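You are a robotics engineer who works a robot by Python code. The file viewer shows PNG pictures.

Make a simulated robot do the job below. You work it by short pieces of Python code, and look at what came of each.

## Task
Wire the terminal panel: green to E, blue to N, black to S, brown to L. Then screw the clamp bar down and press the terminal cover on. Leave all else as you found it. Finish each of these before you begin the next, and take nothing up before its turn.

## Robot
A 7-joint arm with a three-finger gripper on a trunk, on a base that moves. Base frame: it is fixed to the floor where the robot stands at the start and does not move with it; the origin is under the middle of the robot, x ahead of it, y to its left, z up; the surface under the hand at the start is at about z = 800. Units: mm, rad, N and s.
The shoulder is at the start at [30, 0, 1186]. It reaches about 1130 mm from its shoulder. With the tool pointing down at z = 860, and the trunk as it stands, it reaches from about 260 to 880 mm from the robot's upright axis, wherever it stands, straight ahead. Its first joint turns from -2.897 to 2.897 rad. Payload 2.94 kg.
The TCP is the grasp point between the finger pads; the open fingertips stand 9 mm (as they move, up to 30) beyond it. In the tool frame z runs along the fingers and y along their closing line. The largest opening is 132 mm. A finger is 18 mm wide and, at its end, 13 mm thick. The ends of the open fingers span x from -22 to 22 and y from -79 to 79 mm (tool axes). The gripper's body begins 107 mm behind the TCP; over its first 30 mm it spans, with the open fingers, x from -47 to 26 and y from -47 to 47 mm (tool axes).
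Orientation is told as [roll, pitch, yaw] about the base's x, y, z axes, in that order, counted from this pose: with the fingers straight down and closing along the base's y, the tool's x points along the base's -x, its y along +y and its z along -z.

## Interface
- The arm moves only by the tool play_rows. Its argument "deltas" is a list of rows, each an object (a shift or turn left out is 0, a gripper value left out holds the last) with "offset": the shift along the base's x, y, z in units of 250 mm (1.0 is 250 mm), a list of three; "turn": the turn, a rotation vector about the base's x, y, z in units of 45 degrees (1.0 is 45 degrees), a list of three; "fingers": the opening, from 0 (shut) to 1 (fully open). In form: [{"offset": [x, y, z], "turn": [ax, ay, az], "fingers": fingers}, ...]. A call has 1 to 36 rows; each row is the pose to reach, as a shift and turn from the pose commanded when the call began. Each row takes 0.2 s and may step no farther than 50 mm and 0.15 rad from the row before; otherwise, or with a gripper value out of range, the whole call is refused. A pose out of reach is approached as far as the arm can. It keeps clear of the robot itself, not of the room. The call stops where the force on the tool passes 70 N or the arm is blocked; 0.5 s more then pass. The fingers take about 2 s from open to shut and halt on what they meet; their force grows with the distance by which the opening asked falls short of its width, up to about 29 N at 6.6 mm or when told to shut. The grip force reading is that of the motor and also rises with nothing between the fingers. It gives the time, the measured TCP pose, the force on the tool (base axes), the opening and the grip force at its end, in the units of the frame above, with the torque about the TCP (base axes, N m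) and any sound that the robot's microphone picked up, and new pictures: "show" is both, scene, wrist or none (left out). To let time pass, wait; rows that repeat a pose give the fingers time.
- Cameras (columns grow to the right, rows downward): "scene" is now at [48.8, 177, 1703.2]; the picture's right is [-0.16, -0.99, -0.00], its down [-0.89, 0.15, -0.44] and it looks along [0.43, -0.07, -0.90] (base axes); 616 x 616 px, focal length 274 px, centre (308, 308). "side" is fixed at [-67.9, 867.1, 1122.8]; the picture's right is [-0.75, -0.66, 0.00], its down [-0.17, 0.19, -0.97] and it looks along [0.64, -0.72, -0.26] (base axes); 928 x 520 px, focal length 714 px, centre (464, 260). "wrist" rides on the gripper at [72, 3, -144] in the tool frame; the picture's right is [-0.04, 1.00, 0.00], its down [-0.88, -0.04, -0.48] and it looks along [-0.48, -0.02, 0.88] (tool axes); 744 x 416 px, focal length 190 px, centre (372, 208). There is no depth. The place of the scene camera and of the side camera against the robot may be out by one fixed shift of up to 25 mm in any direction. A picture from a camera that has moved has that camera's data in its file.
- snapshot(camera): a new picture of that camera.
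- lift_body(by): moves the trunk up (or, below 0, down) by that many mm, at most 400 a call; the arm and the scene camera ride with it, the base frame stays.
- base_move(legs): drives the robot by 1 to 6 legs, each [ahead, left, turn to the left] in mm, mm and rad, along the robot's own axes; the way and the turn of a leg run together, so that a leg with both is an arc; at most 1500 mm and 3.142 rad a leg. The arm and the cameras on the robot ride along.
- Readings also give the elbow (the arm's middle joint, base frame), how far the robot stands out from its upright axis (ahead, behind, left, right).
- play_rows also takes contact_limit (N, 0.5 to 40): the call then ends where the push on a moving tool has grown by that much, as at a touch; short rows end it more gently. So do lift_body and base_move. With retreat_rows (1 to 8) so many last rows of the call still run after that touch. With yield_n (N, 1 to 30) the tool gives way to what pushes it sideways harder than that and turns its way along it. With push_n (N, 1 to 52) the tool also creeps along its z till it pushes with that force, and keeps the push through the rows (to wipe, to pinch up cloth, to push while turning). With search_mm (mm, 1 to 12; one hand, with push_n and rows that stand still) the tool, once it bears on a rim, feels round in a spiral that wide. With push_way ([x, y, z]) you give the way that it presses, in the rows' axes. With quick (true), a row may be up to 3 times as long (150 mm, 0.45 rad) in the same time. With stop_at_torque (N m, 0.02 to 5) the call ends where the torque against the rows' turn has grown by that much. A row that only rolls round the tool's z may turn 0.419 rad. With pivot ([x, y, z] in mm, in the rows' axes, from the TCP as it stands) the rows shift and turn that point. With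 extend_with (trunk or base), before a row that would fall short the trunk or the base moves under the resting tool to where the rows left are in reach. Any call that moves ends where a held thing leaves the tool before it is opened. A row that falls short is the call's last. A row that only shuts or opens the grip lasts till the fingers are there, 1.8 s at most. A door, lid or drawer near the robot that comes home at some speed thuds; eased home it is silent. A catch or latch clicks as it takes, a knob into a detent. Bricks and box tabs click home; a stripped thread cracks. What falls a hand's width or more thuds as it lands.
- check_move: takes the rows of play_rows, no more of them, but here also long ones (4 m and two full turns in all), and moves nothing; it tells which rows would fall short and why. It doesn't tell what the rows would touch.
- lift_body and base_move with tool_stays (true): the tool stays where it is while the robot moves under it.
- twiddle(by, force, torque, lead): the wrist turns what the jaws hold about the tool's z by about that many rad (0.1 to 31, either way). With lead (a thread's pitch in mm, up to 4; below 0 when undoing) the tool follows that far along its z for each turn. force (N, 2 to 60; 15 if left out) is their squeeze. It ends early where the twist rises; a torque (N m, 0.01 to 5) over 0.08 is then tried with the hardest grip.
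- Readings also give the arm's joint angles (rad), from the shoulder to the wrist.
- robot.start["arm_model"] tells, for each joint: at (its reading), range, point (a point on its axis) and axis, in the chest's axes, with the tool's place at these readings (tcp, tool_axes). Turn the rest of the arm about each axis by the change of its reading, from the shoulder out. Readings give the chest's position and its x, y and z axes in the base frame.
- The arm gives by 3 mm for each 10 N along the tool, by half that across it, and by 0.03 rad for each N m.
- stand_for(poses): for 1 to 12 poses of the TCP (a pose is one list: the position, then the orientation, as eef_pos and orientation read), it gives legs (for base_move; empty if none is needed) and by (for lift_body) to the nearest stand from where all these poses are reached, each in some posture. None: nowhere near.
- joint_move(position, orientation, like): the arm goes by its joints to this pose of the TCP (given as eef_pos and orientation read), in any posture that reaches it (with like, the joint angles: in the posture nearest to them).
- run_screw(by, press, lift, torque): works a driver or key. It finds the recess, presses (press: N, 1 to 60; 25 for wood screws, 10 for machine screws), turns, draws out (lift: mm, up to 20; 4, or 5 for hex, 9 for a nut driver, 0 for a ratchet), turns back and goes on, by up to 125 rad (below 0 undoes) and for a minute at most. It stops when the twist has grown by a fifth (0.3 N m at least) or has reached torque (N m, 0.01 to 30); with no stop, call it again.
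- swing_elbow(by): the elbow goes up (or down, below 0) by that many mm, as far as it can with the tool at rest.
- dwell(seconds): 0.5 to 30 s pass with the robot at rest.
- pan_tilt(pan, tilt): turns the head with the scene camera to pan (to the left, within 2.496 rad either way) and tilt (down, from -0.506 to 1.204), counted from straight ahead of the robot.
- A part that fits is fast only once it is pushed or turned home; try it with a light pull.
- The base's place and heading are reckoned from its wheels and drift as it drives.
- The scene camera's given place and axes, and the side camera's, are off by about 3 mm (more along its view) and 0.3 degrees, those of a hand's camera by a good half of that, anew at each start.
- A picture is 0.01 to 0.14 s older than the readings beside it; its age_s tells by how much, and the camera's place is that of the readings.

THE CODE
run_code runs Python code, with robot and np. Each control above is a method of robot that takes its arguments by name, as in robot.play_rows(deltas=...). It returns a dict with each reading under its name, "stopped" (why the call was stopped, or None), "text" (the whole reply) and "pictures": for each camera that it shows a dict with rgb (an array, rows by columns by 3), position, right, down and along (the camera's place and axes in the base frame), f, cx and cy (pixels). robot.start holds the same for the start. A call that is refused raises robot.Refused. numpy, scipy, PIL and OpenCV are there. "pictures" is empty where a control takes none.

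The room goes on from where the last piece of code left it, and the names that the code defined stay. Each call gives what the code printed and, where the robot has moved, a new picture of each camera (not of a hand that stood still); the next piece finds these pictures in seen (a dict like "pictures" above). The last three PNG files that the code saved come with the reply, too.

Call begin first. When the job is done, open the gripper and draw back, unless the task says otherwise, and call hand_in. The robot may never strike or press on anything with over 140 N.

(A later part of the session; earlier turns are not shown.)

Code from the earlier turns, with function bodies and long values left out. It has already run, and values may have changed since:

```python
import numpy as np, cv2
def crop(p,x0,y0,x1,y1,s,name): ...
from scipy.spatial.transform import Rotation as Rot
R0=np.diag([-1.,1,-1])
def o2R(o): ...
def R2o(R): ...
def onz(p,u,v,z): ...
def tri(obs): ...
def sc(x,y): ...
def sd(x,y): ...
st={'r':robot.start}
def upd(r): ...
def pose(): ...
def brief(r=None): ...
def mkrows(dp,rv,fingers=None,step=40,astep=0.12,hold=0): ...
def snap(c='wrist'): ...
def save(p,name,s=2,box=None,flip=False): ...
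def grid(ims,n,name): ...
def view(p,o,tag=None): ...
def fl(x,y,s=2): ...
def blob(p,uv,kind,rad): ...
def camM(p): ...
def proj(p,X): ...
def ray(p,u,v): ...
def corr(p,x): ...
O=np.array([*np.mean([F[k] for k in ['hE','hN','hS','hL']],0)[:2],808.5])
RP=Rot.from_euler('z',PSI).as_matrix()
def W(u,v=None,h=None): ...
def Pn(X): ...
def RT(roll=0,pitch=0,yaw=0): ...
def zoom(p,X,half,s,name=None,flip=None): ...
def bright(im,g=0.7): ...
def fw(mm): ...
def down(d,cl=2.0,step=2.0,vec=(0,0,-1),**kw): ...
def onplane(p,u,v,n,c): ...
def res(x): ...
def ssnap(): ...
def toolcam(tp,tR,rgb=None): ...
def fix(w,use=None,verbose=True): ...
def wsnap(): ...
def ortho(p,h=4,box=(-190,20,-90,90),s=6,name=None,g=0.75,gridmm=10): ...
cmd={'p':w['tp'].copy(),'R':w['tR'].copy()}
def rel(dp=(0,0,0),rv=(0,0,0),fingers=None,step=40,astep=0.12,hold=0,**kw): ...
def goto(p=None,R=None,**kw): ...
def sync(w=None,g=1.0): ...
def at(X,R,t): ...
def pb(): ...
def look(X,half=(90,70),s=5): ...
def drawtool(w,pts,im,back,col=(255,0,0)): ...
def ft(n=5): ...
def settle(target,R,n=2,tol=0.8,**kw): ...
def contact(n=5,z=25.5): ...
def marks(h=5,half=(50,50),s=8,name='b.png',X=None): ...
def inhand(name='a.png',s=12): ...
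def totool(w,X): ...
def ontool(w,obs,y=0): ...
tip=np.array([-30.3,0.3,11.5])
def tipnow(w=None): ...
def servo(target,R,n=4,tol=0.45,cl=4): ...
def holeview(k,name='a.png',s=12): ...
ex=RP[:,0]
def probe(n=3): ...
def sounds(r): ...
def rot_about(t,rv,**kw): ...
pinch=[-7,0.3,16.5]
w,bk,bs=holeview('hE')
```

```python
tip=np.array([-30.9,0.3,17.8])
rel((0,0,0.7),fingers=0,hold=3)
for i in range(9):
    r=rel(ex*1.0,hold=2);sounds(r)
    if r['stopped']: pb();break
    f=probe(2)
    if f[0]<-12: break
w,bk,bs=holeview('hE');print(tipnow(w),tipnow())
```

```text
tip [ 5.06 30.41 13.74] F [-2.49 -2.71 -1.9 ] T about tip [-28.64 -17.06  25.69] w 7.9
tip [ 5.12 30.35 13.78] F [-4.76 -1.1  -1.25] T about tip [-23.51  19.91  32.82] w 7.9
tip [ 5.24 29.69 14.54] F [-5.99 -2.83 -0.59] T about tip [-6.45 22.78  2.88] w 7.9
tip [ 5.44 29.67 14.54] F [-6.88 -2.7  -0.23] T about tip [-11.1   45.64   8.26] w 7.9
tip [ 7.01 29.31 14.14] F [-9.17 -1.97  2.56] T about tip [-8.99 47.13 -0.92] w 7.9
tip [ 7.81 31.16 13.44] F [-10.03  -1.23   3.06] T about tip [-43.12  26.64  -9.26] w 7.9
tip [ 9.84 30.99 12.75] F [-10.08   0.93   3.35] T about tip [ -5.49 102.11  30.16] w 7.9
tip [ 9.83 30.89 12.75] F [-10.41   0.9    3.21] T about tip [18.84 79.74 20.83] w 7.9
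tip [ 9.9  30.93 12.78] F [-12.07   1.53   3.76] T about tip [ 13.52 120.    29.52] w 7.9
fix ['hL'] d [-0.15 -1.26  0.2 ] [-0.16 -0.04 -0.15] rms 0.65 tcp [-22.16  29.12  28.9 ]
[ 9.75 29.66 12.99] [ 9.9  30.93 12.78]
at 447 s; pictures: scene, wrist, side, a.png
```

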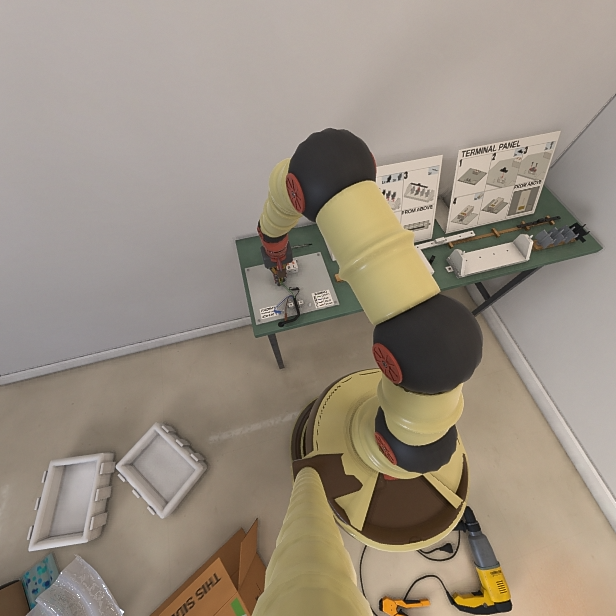

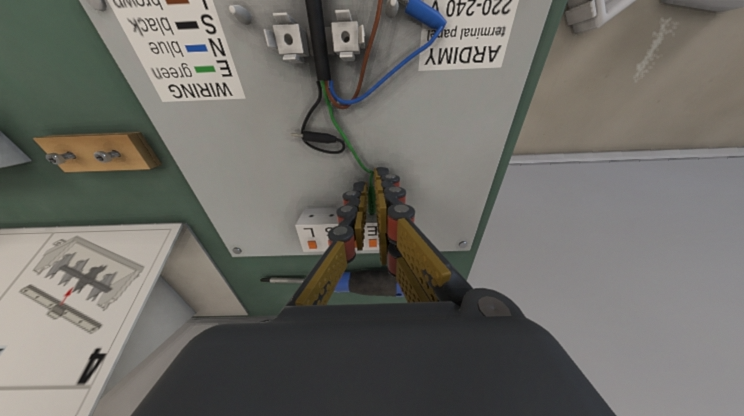

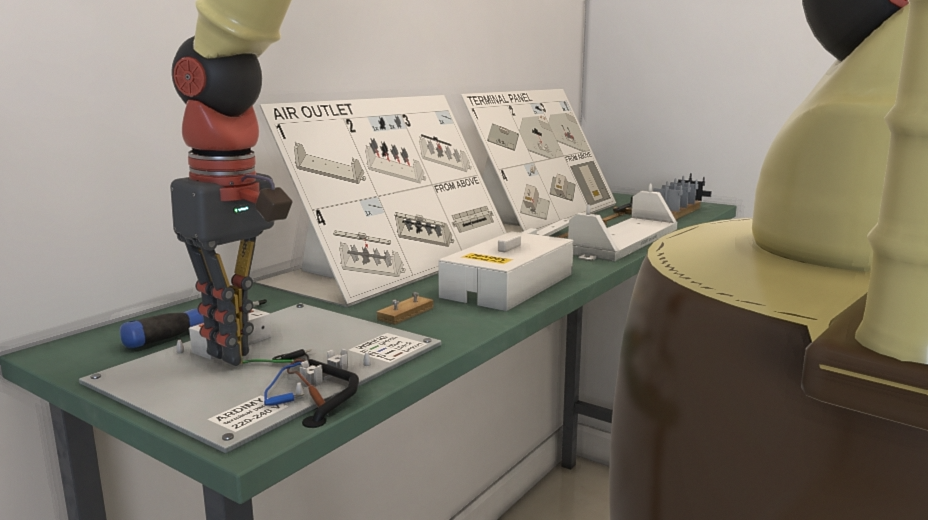

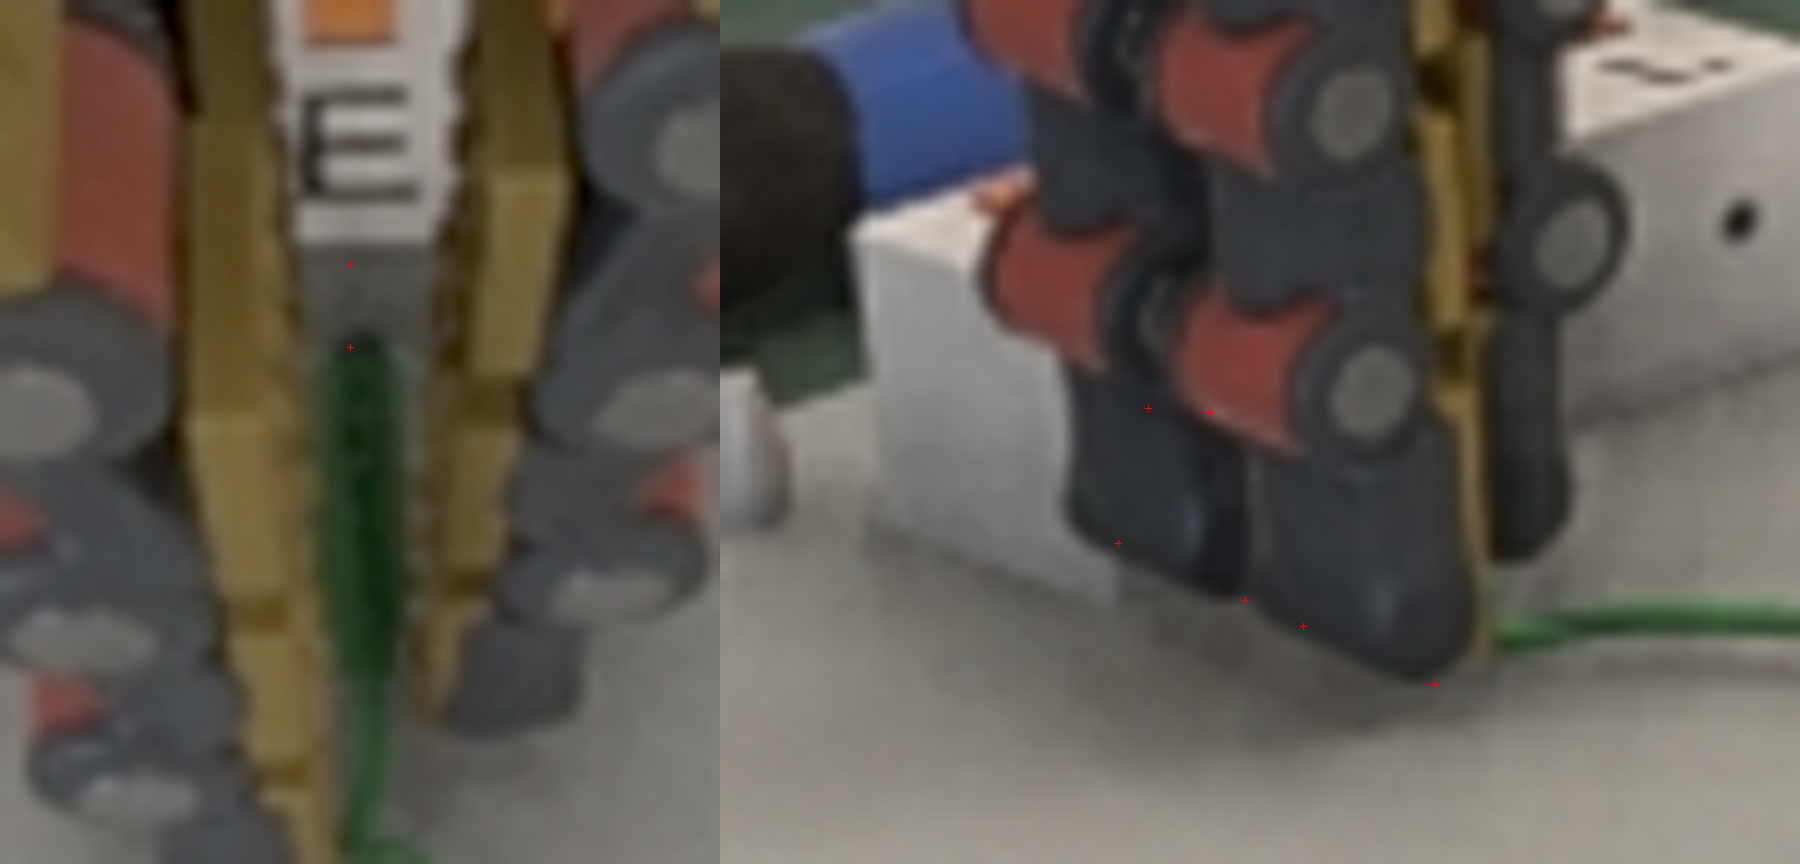

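```python
print(list(st['r'].keys()))
for i in range(9):
    r=rel(-ex*1.0+[0,0,0.15],hold=2);sounds(r)
    if r['stopped']: pb();break
    f=probe(2)
    if f[0]>5: break
w,bk,bs=holeview('hE');print(tipnow(w),tipnow())
```

```text
['stopped', 'text', 'time_s', 'eef_pos', 'orientation', 'force', 'mean force', 'torque', 'grip_width', 'gripper_force', 'joint angles', 'elbow', 'trunk travel left (down, up)', 'robot x, y, heading', 'stands out', 'chest position', 'chest axes', 'head pan, tilt', 'pictures']
tip [ 9.91 30.95 12.78] F [-9.58 -1.43  0.92] T about tip [ -1.16 135.63  61.16] w 7.9
tip [ 9.94 30.98 12.85] F [-6.79  0.12 -0.43] T about tip [-39.25  98.6   47.76] w 7.9
tip [ 9.94 30.98 12.85] F [-6.65 -0.29 -0.54] T about tip [-2.3  99.33 61.01] w 7.9
tip [ 9.89 30.91 12.84] F [-2.21 -1.85 -2.23] T about tip [-19.44  94.89  58.34] w 7.9
tip [ 9.88 30.87 12.84] F [-2.6   0.44 -3.06] T about tip [-29.56  64.65  29.81] w 7.9
tip [ 9.81 30.88 12.91] F [ 0.34 -0.11 -3.75] T about tip [-27.75  69.38  53.53] w 7.9
tip [ 9.75 30.88 13.11] F [ 3.66  1.34 -4.71] T about tip [31.52 46.72 24.12] w 7.9
tip [ 8.76 31.16 14.87] F [ 4.79  0.24 -3.62] T about tip [18.92 15.64 14.27] w 7.9
tip [ 8.61 31.2  15.06] F [ 6.85 -0.39 -3.33] T about tip [-10.3   19.68  20.76] w 7.9
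fix ['hL', 'pL', 'pR'] d [-0.32 -1.06  0.56] [-0.04  0.11  0.7 ] rms 1.15 tcp [-23.9   29.68  30.96]
[ 8.29 30.16 15.62] [ 8.61 31.2  15.06]
at 467 s; pictures: scene, wrist, side, a.png
```

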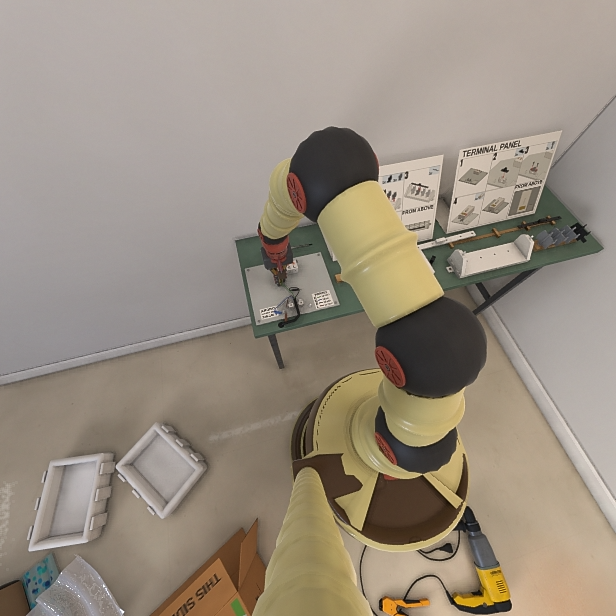

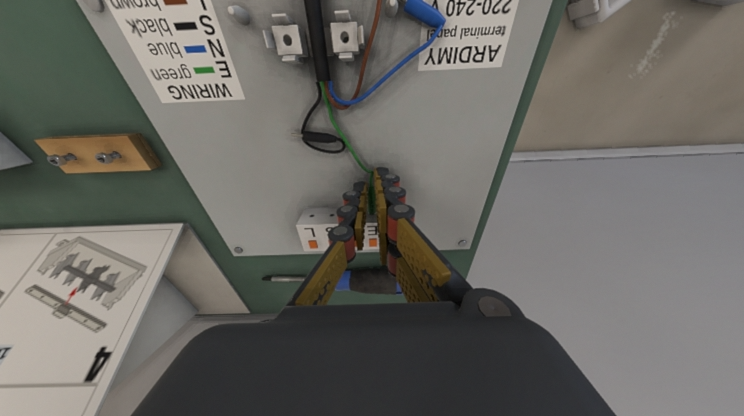

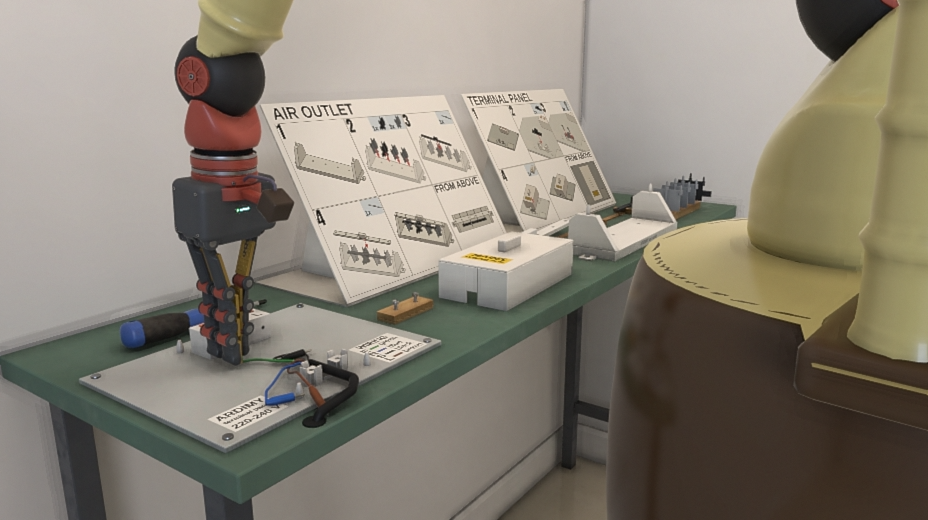

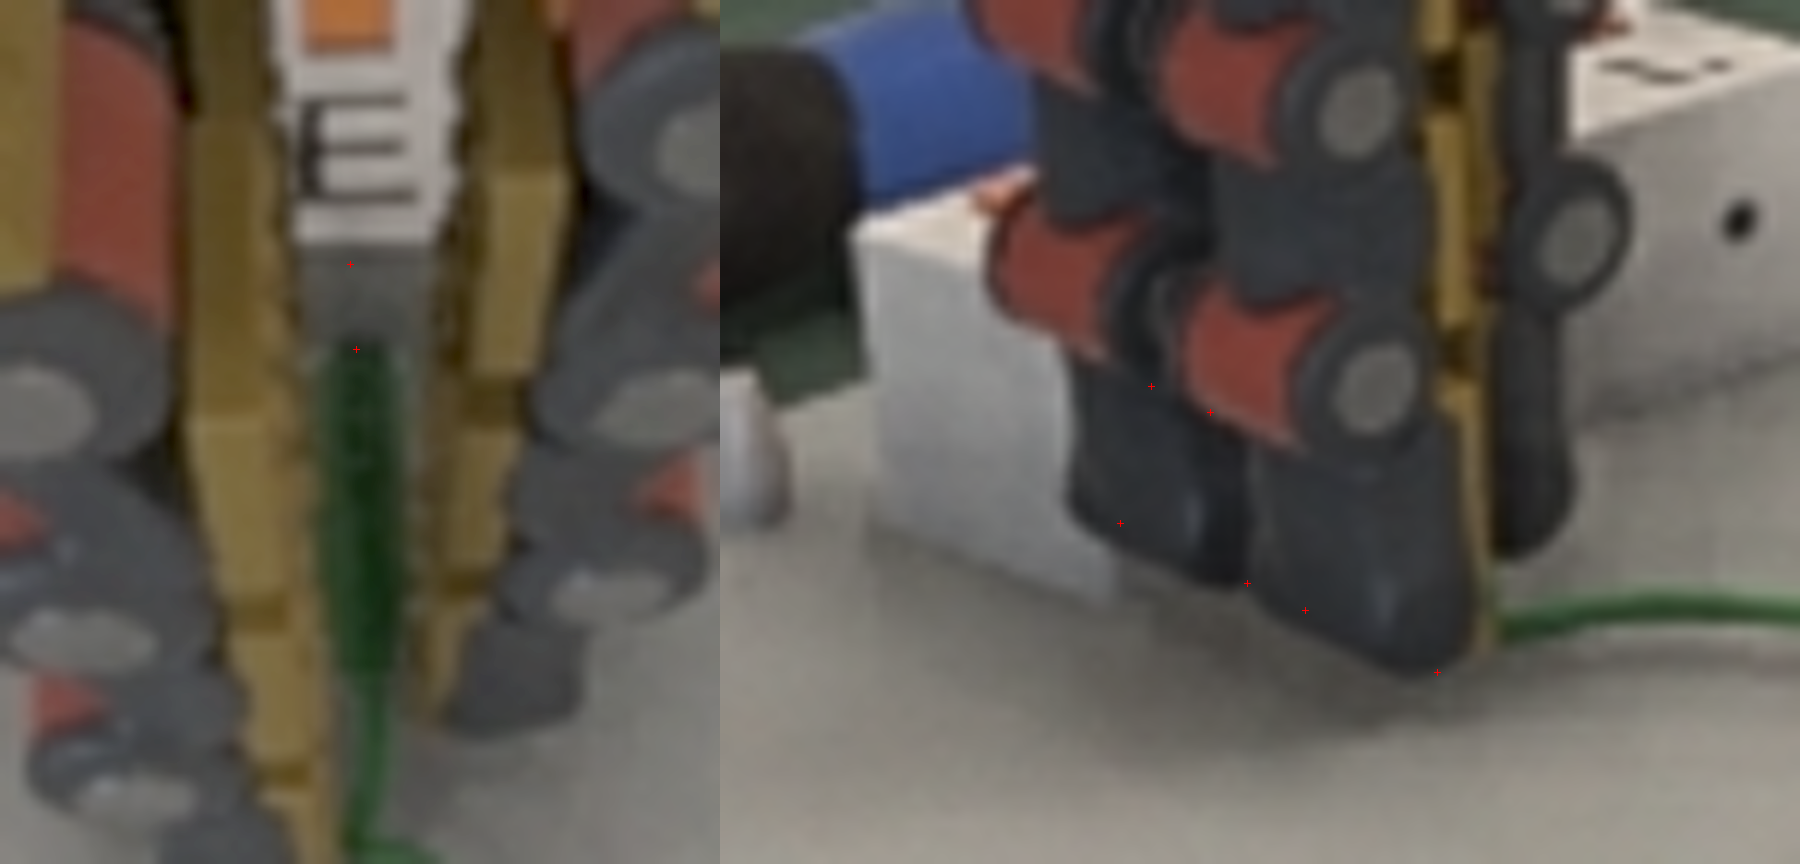

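```python
r=rel(ex*3.0+[0,0,-1.5],hold=2);probe(2)
r=rel(fingers=fw(14),hold=3);sounds(r);pb()
r=rel(-ex*4.5,hold=3);pb()
w,bk,bs=holeview('hE');print(tipnow(w),tipnow())
print('front top rim on h=19 plane:')
for y in [330,340,350]: print(y,Pn(onz(*bk(360,y),O[2]+19)))
```

```text
tip [ 8.56 31.31 15.07] F [2.59 1.48 0.43] T about tip [ 0.28 36.4  -0.99] w 7.9
t 473.8 P [-25.71  28.65  30.3 ] cmd [-24.51  29.66  30.71] rpy [ 0.   -4.18 -0.06] F [ 0.79  0.49 -0.09] T [0.02, 0.0, -0.01] w 13.8 0.0 | None
t 474.7 P [-30.69  29.06  29.  ] cmd [-29.01  29.66  30.71] rpy [ 0.   -4.18 -0.06] F [-0.16  0.01  0.12] T [0.01, -0.02, -0.03] w 13.8 0.2 | None
fix ['hL', 'pL', 'pR'] d [ 1.16 -0.01  0.24] [ 0.14 -0.72 -0.1 ] rms 1.07 tcp [-29.54  29.05  29.24]
[ 2.59 29.32 13.76] [ 1.42 29.33 13.5 ]
front top rim on h=19 plane:
330 [-0.73 29.62 19.  ]
340 [-1.74 29.66 19.  ]
350 [-2.74 29.7  19.  ]
at 475 s; pictures: scene, wrist, side, a.png
```

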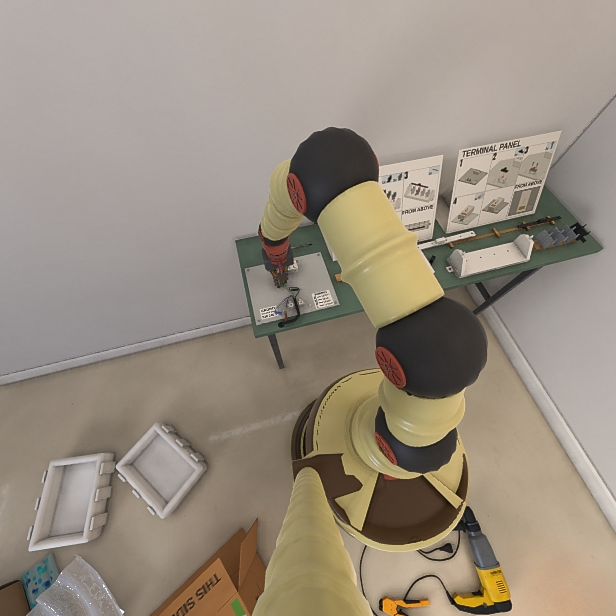

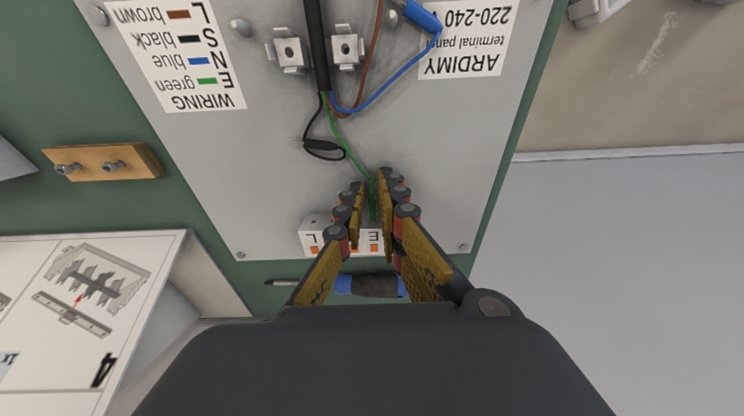

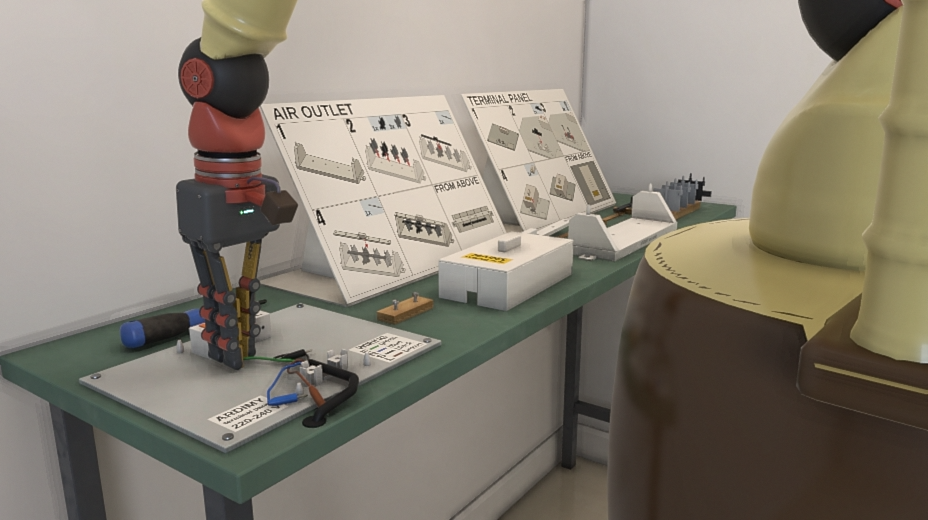

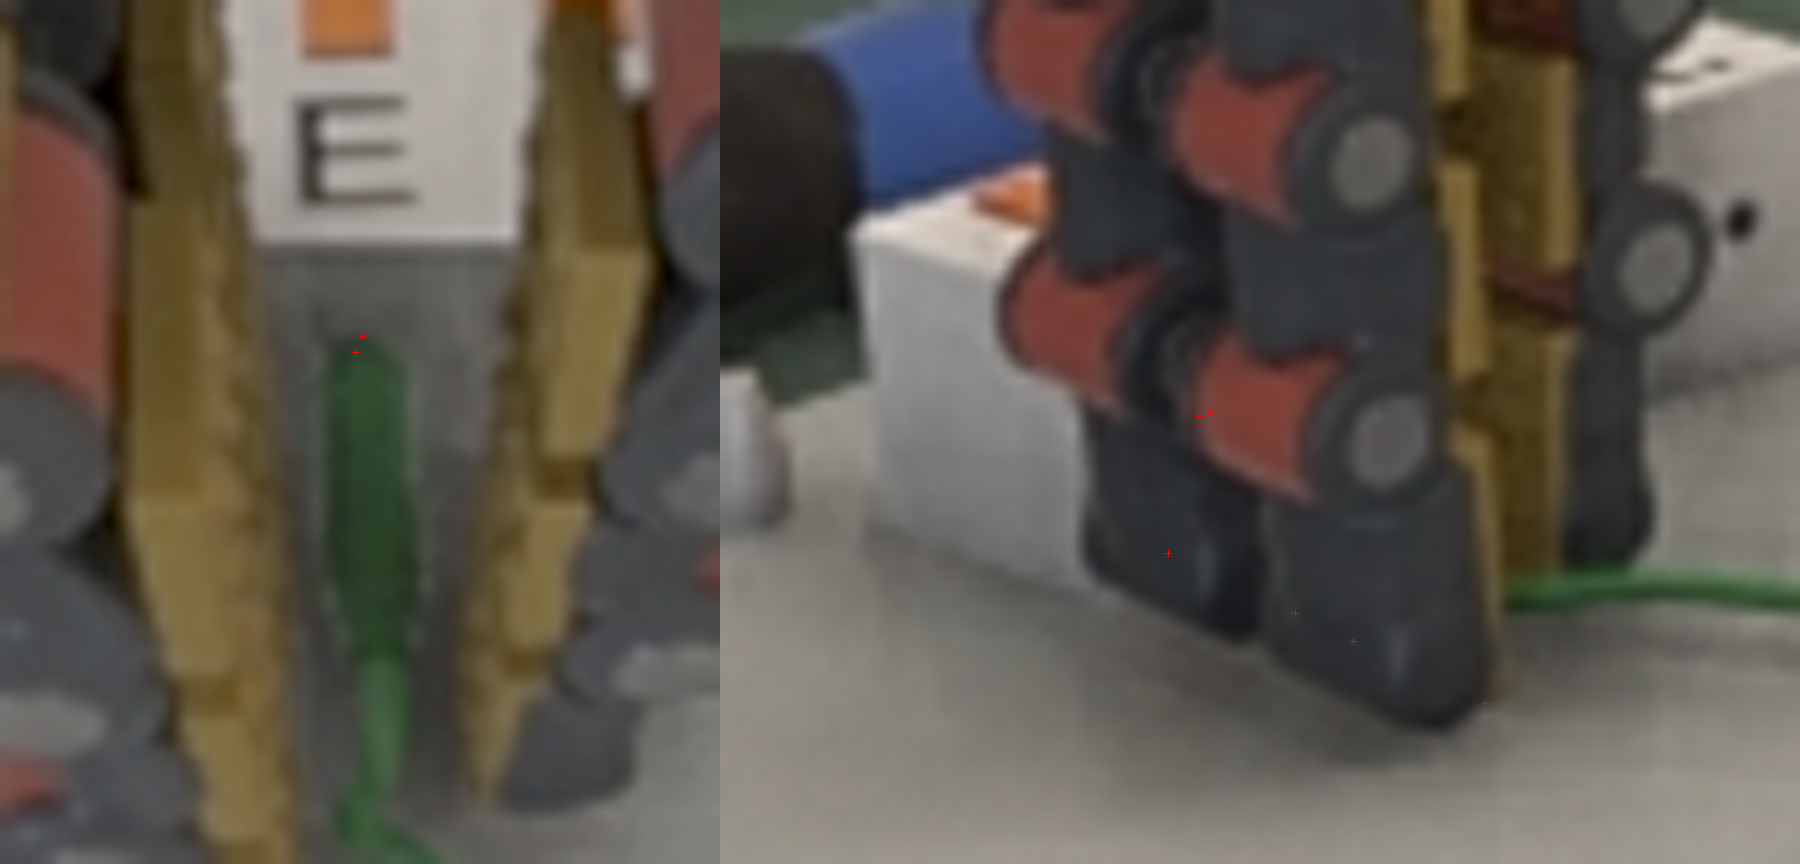

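```python
for i in range(4):
    w=fix(wsnap(),verbose=False);e=np.array([-26.8,29.7,31])-Pn(w['tp']);print(Pn(w['tp']))
    if np.abs(e).max()<0.8: break
    rel(RP@e*0.8,hold=2,contact_limit=4)
r=rel(fingers=0,hold=4);sounds(r);pb()
for i in range(12):
    r=rel(ex*1.0,hold=2);sounds(r)
    if r['stopped']: pb();break
    f=probe(2)
    if f[0]<-19: break
w,bk,bs=holeview('hE');print(tipnow(w),tipnow())
```

```text
[-29.56  29.04  29.32]
[-27.39  29.56  30.51]
t 481.1 P [-26.95  29.28  30.  ] cmd [-26.8   30.19  32.05] rpy [-0.11 -4.07 -0.11] F [-0.32 -0.17 -0.08] T [0.0, 0.02, 0.04] w 7.8 28.9 | None
tip [ 5.15 29.52 14.47] F [-2.4   0.93  0.16] T about tip [11.63 25.52 24.67] w 7.8
tip [ 5.09 29.43 14.47] F [-5.1   2.09  0.72] T about tip [ 2.72 -5.2   1.87] w 7.8
   SOUND heard: snap
tip [ 5.75 30.87 15.47] F [-6.3   1.02  0.95] T about tip [17.46 14.16 20.79] w 7.8
tip [ 7.29 28.58 14.51] F [-7.34  0.24  1.5 ] T about tip [ 8.63  7.11 20.74] w 7.8
tip [ 7.24 28.58 14.51] F [-9.59  1.47  0.16] T about tip [-1.89 12.28 20.63] w 7.8
tip [ 7.24 28.67 14.48] F [-10.4   -1.45   2.83] T about tip [-48.06  23.44  48.9 ] w 7.8
tip [ 7.3  28.68 14.42] F [-15.06   0.13   4.62] T about tip [21.15 46.5  47.16] w 7.8
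!! off by [-5.61 -2.45 -1.75]
tip [ 7.29 28.59 14.42] F [-17.24   1.23   5.12] T about tip [ 5.98 52.57 21.1 ] w 7.8
!! off by [-6.5  -2.45 -1.75]
tip [ 7.34 28.7  14.19] F [-19.54  -0.37   6.13] T about tip [ 3.82 73.49 56.28] w 7.8
fix ['hS', 'hL', 'pR'] d [-0.65  1.2   0.38] [ 0.06  0.14 -0.4 ] rms 0.62 tcp [-25.17  29.62  30.58]
[ 6.69 29.89 14.57] [ 7.34 28.7  14.19]
at 497 s; pictures: scene, wrist, side, a.png
```

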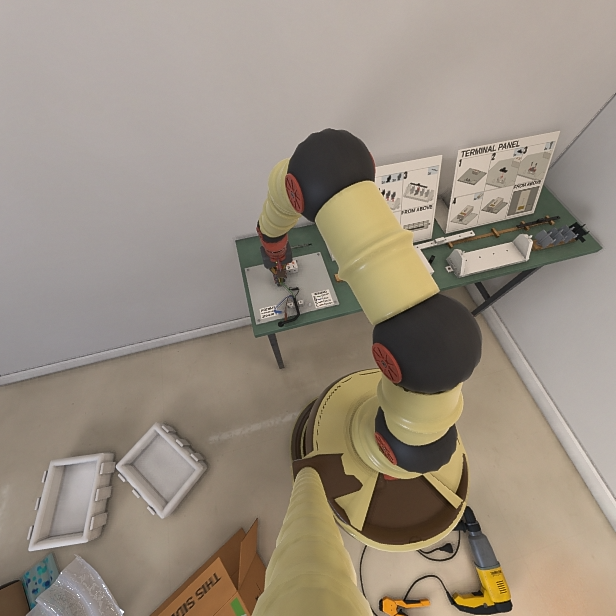

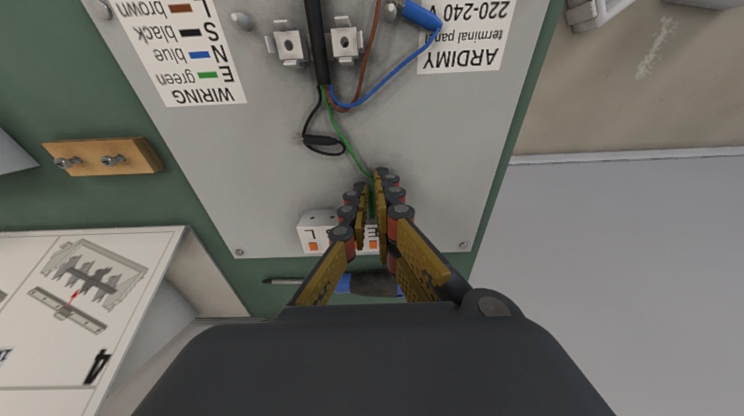

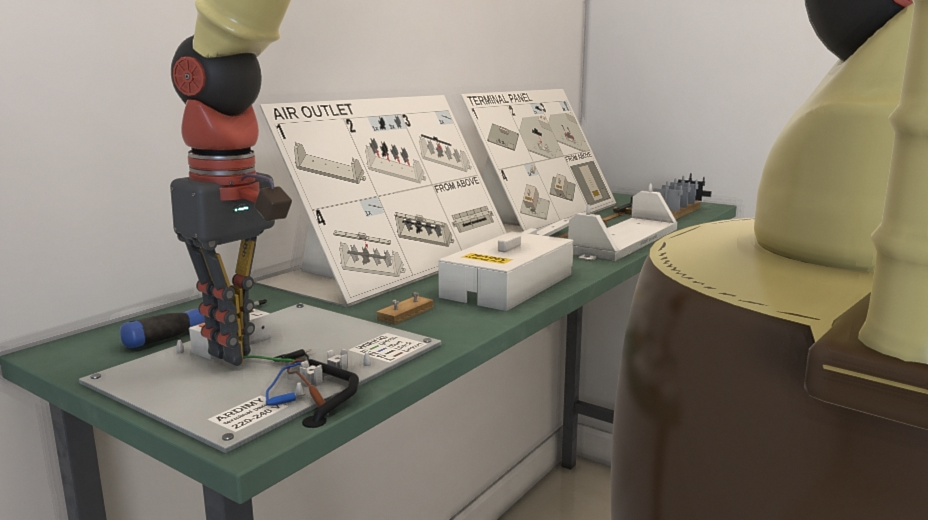

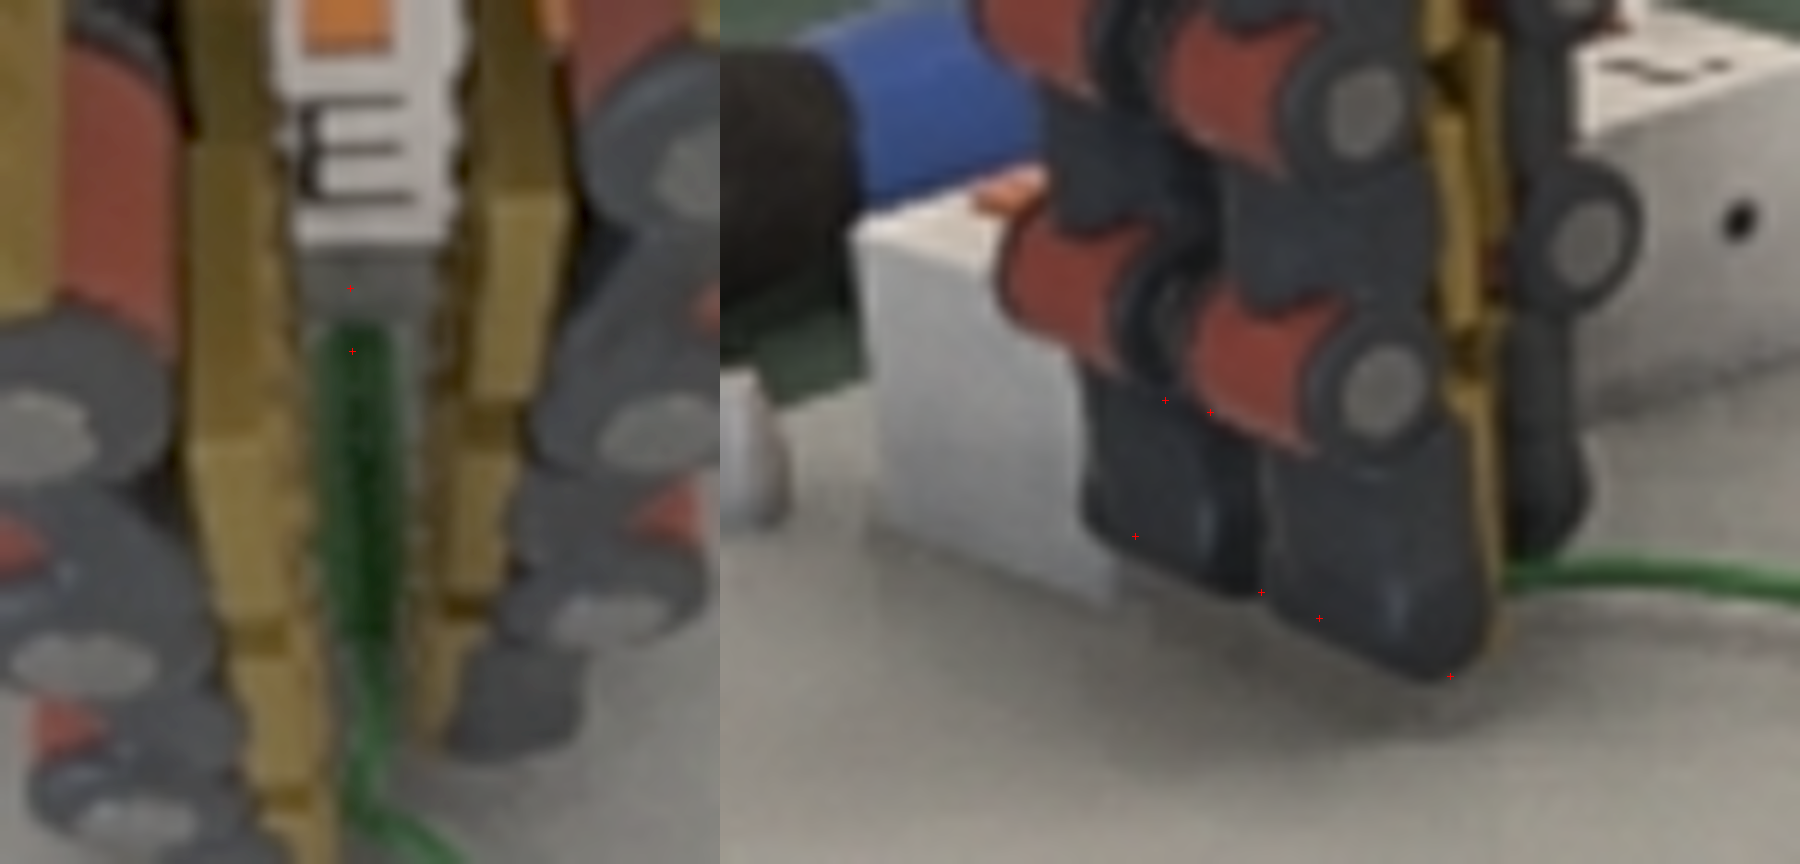

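```python
rel(-ex*7,step=2,hold=2);probe(2)
for i in range(5):
    r=rel(-ex*1.0,hold=2);sounds(r)
    if probe(2)[0]>5: break
rel(ex*2.5,hold=2);probe(2)
r=rel(fingers=fw(15),hold=3);sounds(r)
r=rel(-ex*2+[0,0,40],step=6);sounds(r)
goto(W(-80,30,75),RT(),fingers=1,hold=3)
L=[]
for i in range(3):
    w=fix(wsnap(),verbose=False);L.append(ortho(w,5,(-200,10,-40,100),4));upd(robot.dwell(seconds=1))
grid(L,3,'a.png')
s=ssnap();zoom(s,W(-95,30,8),(100,55),8,'b.png');None
```

```text
tip [ 7.25 28.77 14.27] F [-0.   -3.04 -0.17] T about tip [ -0.39 115.24  17.31] w 7.8
tip [ 7.23 28.77 14.94] F [ 1.23 -0.02 -1.22] T about tip [ 10.98 129.97   5.82] w 7.8
tip [ 7.2  28.91 15.07] F [ 2.95 -1.38 -1.19] T about tip [ 5.53 94.56 34.89] w 7.8
tip [ 6.79 29.78 16.07] F [ 4.82 -2.31 -1.01] T about tip [-11.94 112.56   5.05] w 7.8
tip [ 5.66 29.66 17.13] F [ 5.89 -3.24 -0.55] T about tip [-14.31  84.3   24.9 ] w 7.8
tip [ 5.6  29.65 17.03] F [ 0.68 -1.48 -0.1 ] T about tip [ -9.46 -14.38  42.78] w 7.8
at 523 s; pictures: scene, wrist, side, a.png, b.png
```

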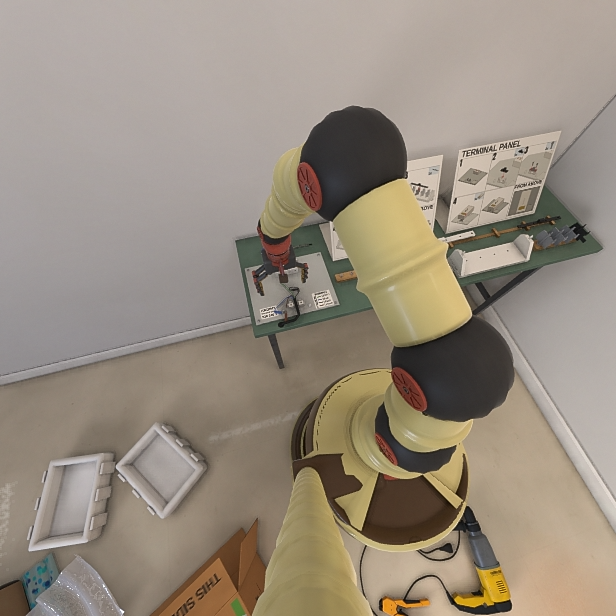

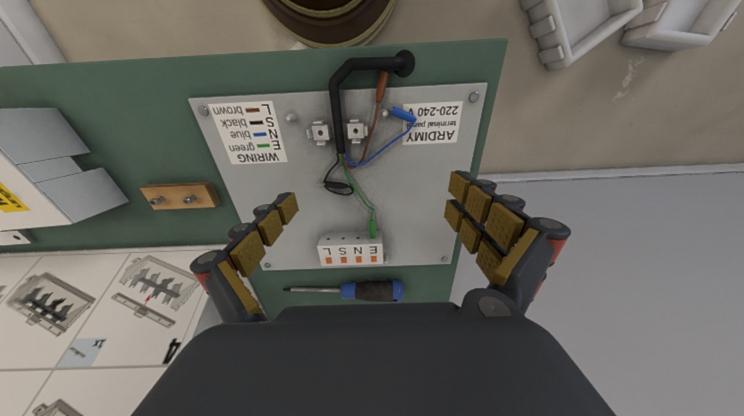

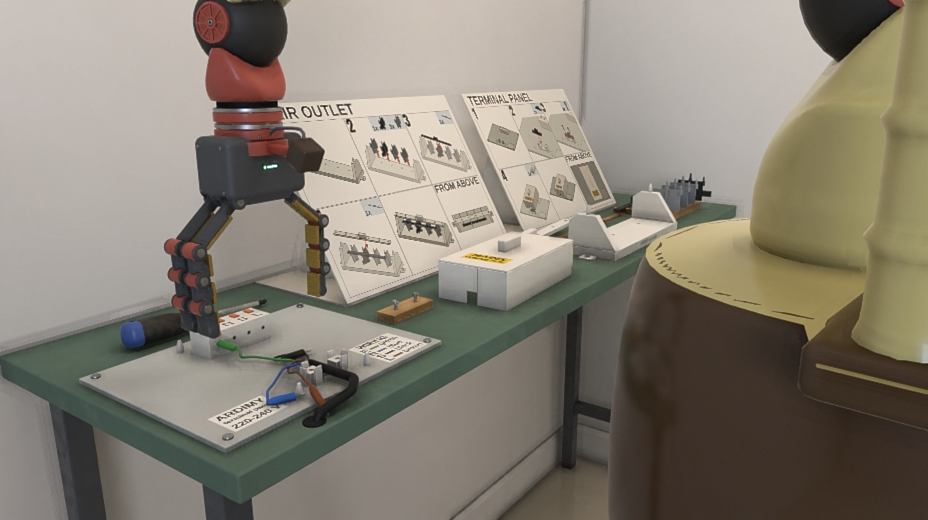

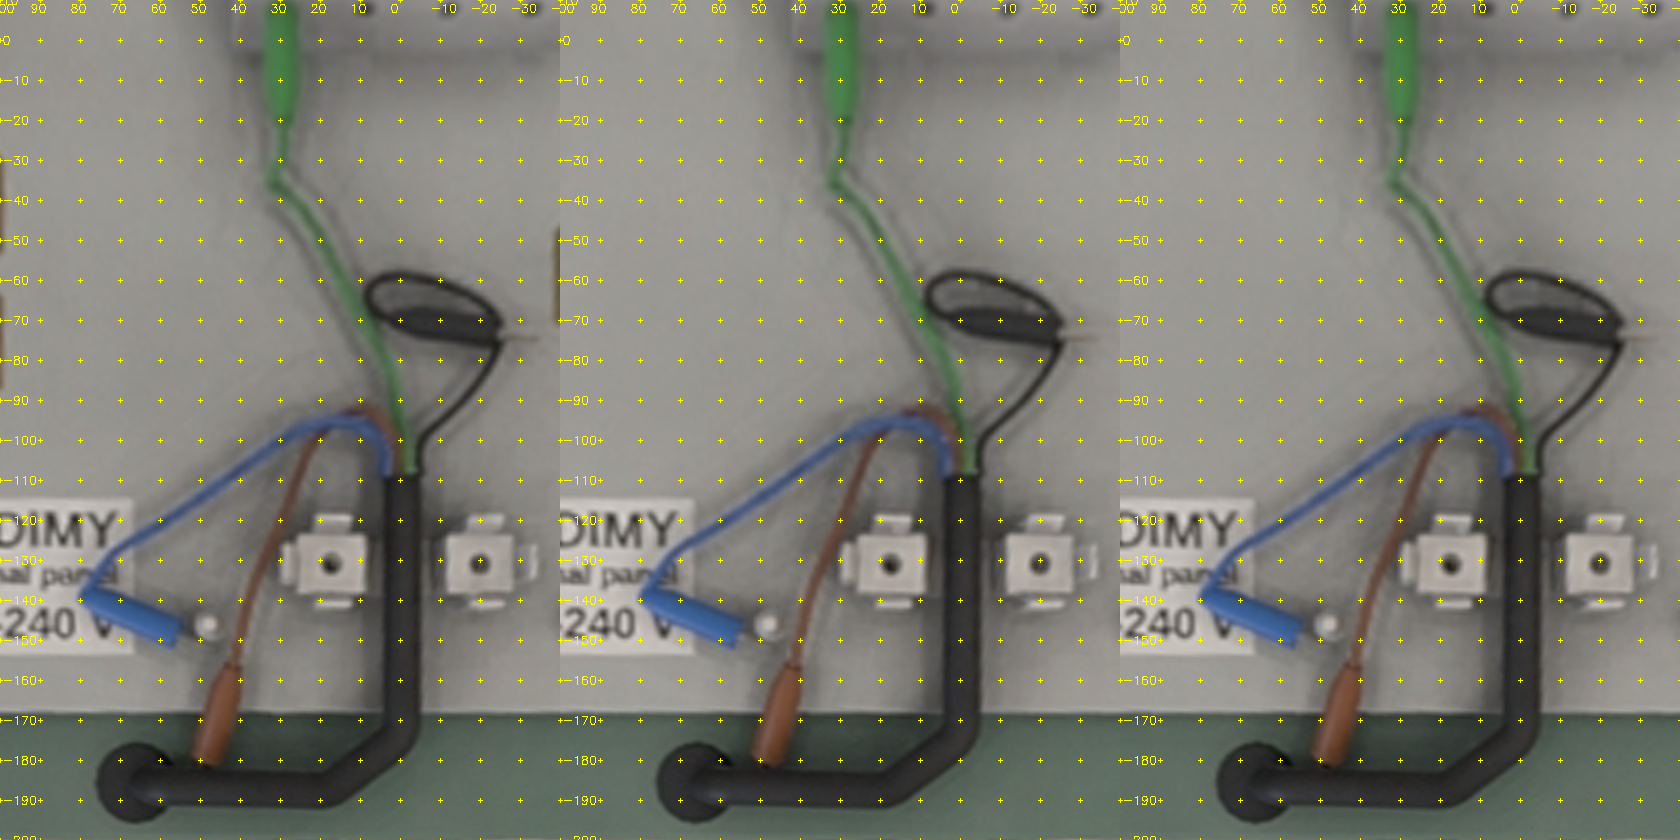

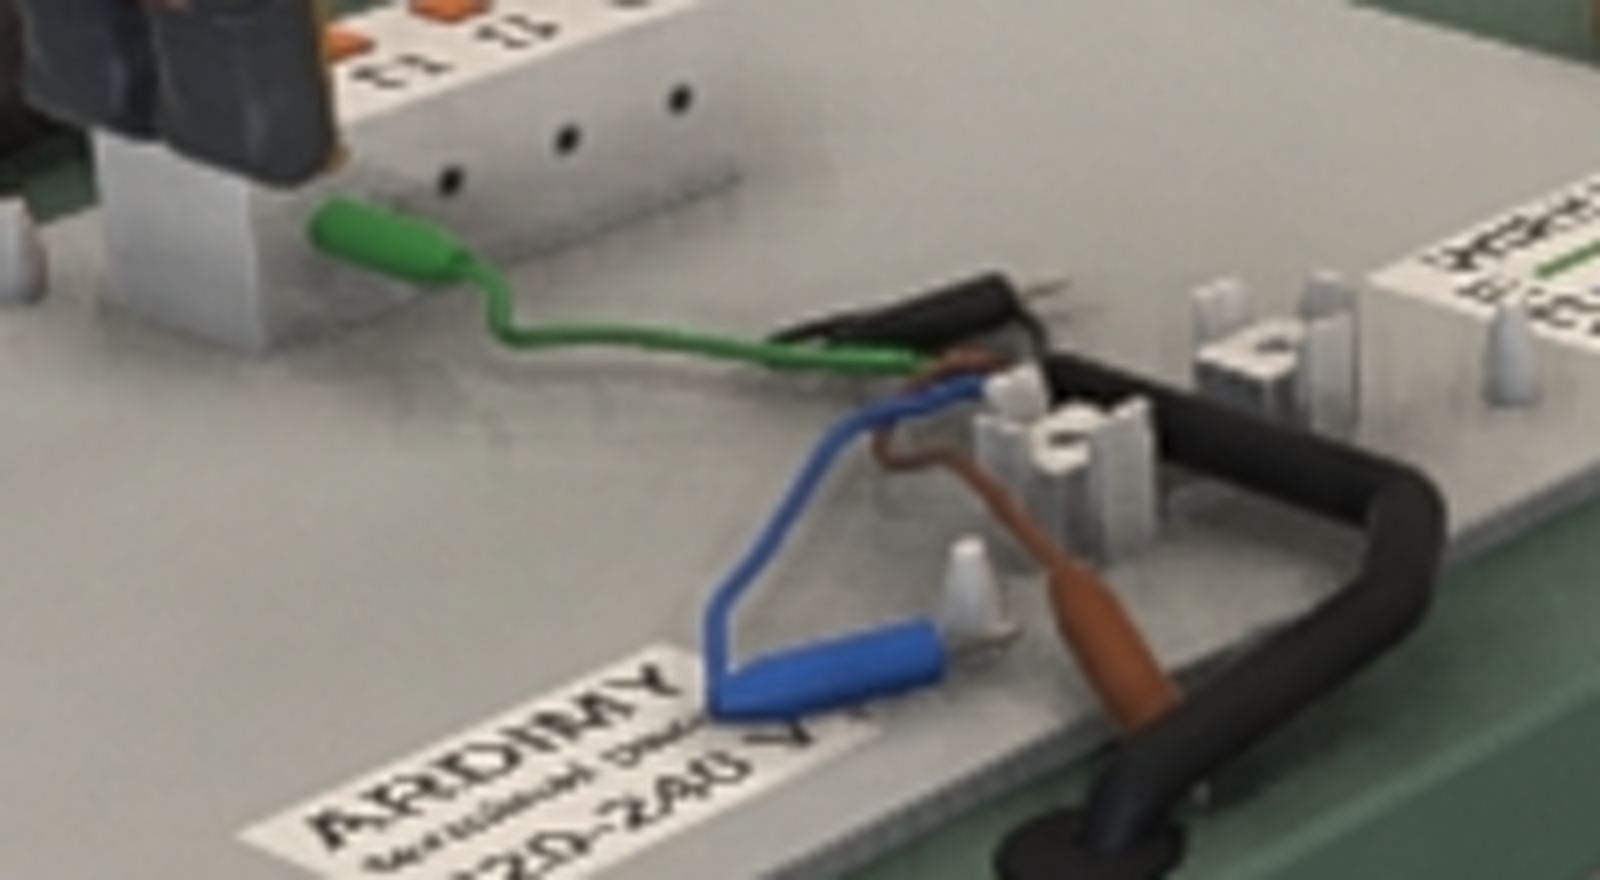

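```python
def RI(roll=0,pitch=0,yaw=0): return RP@Rot.from_euler('zyx',[yaw,pitch,roll]).as_matrix()@R0   # yaw first, then pitch, roll about the panel's axes
def chk(poses):
    rows=[];
    for p,R in poses:
        rows.append({'offset':((np.array(p)-cmd['p'])/250).tolist(),'turn':(Rot.from_matrix(R@cmd['R'].T).as_rotvec()/(np.pi/4)).tolist()})
    r=robot.check_move(deltas=rows);print(r['text'])
d=np.radians
for roll in [15,25,35]:
    print('roll',roll)
    chk([(W(-60,10,70),RI(d(roll),0,d(y))) for y in (0,-60,-120,-150,-165,-172,-179.5)]+[(at([-22,10,15],RI(d(roll),0,d(-179.5)),[0,0,20]),RI(d(roll),0,d(-179.5)))])
```

```text
roll 15
every row is in reach
roll 25
every row is in reach
roll 35
every row is in reach
at 527 s; pictures: scene, wrist, side
```

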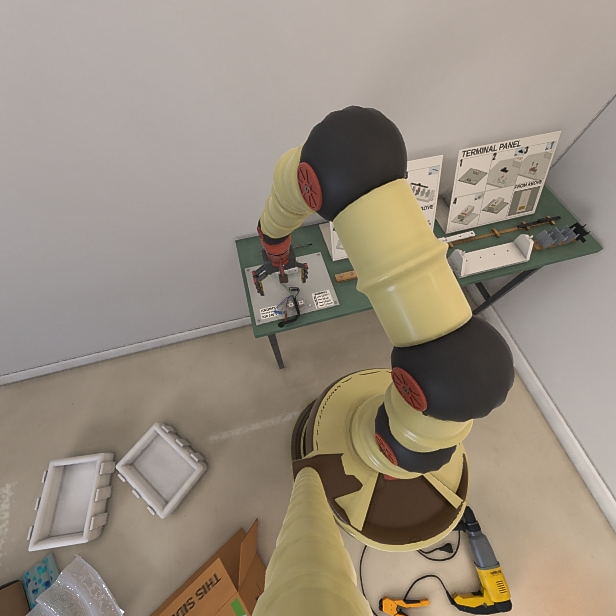

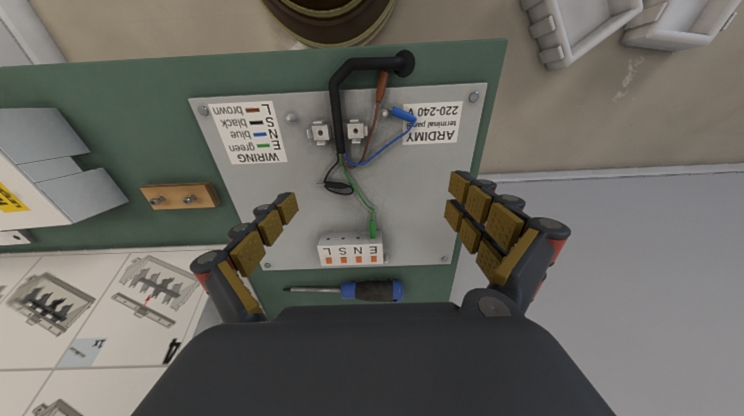

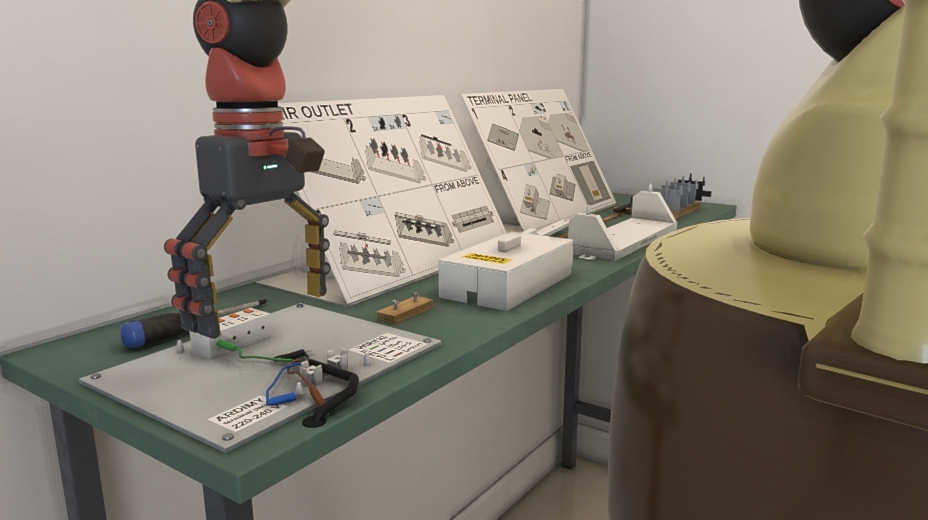

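```python
goto(W(-40,10,90),RT(),fingers=fw(14))
goto(W(-30,0,75),RI(d(25),0,d(-90)))
goto(W(-30,0,75),RI(d(25),0,d(-179.9)),hold=3);pb();print(st['r']['joint angles'],st['r']['text'].split('\n')[-1])
w=fix(wsnap());save(w,'a.png',2)
goto(W(-60,30,90),RI(0,0,d(-90)))
goto(W(-100,60,90),RI(0,0,d(0)))
ba=d(-116);bd=np.array([np.cos(ba),np.sin(ba),0]);bfront=np.array([-149,56,0]);Rb=RT(0,0,ba+np.pi)
bc=bfront-23*bd
goto(at(bc+[0,0,30],Rb,[0,0,25.7]),Rb,hold=2)
settle(at(bc+[0,0,19],Rb,[0,0,25.7]),Rb,step=4,contact_limit=3);pb()
bk,bs=marks(4)
```

```text
t 538.5 P [-30.66  -0.8   73.3 ] cmd [-30.  -0.  75.] rpy [ -24.75    0.29 -179.92] F [ 0.09 -0.13  0.07] T [-0.01, -0.01, 0.01] w 14.0 0.1 | None
[-0.082, 0.497, 0.459, 1.648, 0.733, 0.679, 2.508] head pan, tilt: [-0.162, 1.112]
fix ['bE', 'bN', 'bS'] d [0.33 2.38 1.15] [ 0.51 -0.28  0.09] rms 1.13 tcp [-30.33   1.58  74.45]
t 551.6 P [-139.5   77.4   44. ] cmd [-140.88   76.36   45.26] rpy [ 0.4   0.23 64.12] F [ 0.02  0.06 -0.09] T [-0.02, 0.01, 0.02] w 14.0 0.0 | None
fix ['hN', 'hS', 'hL', 'pL', 'pR'] d [ 0.2  -0.75  0.43] [-0.64  0.14 -0.62] rms 0.47 tcp [-139.29   76.66   44.43]
at 552 s; pictures: scene, wrist, side, a.png, b.png
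```

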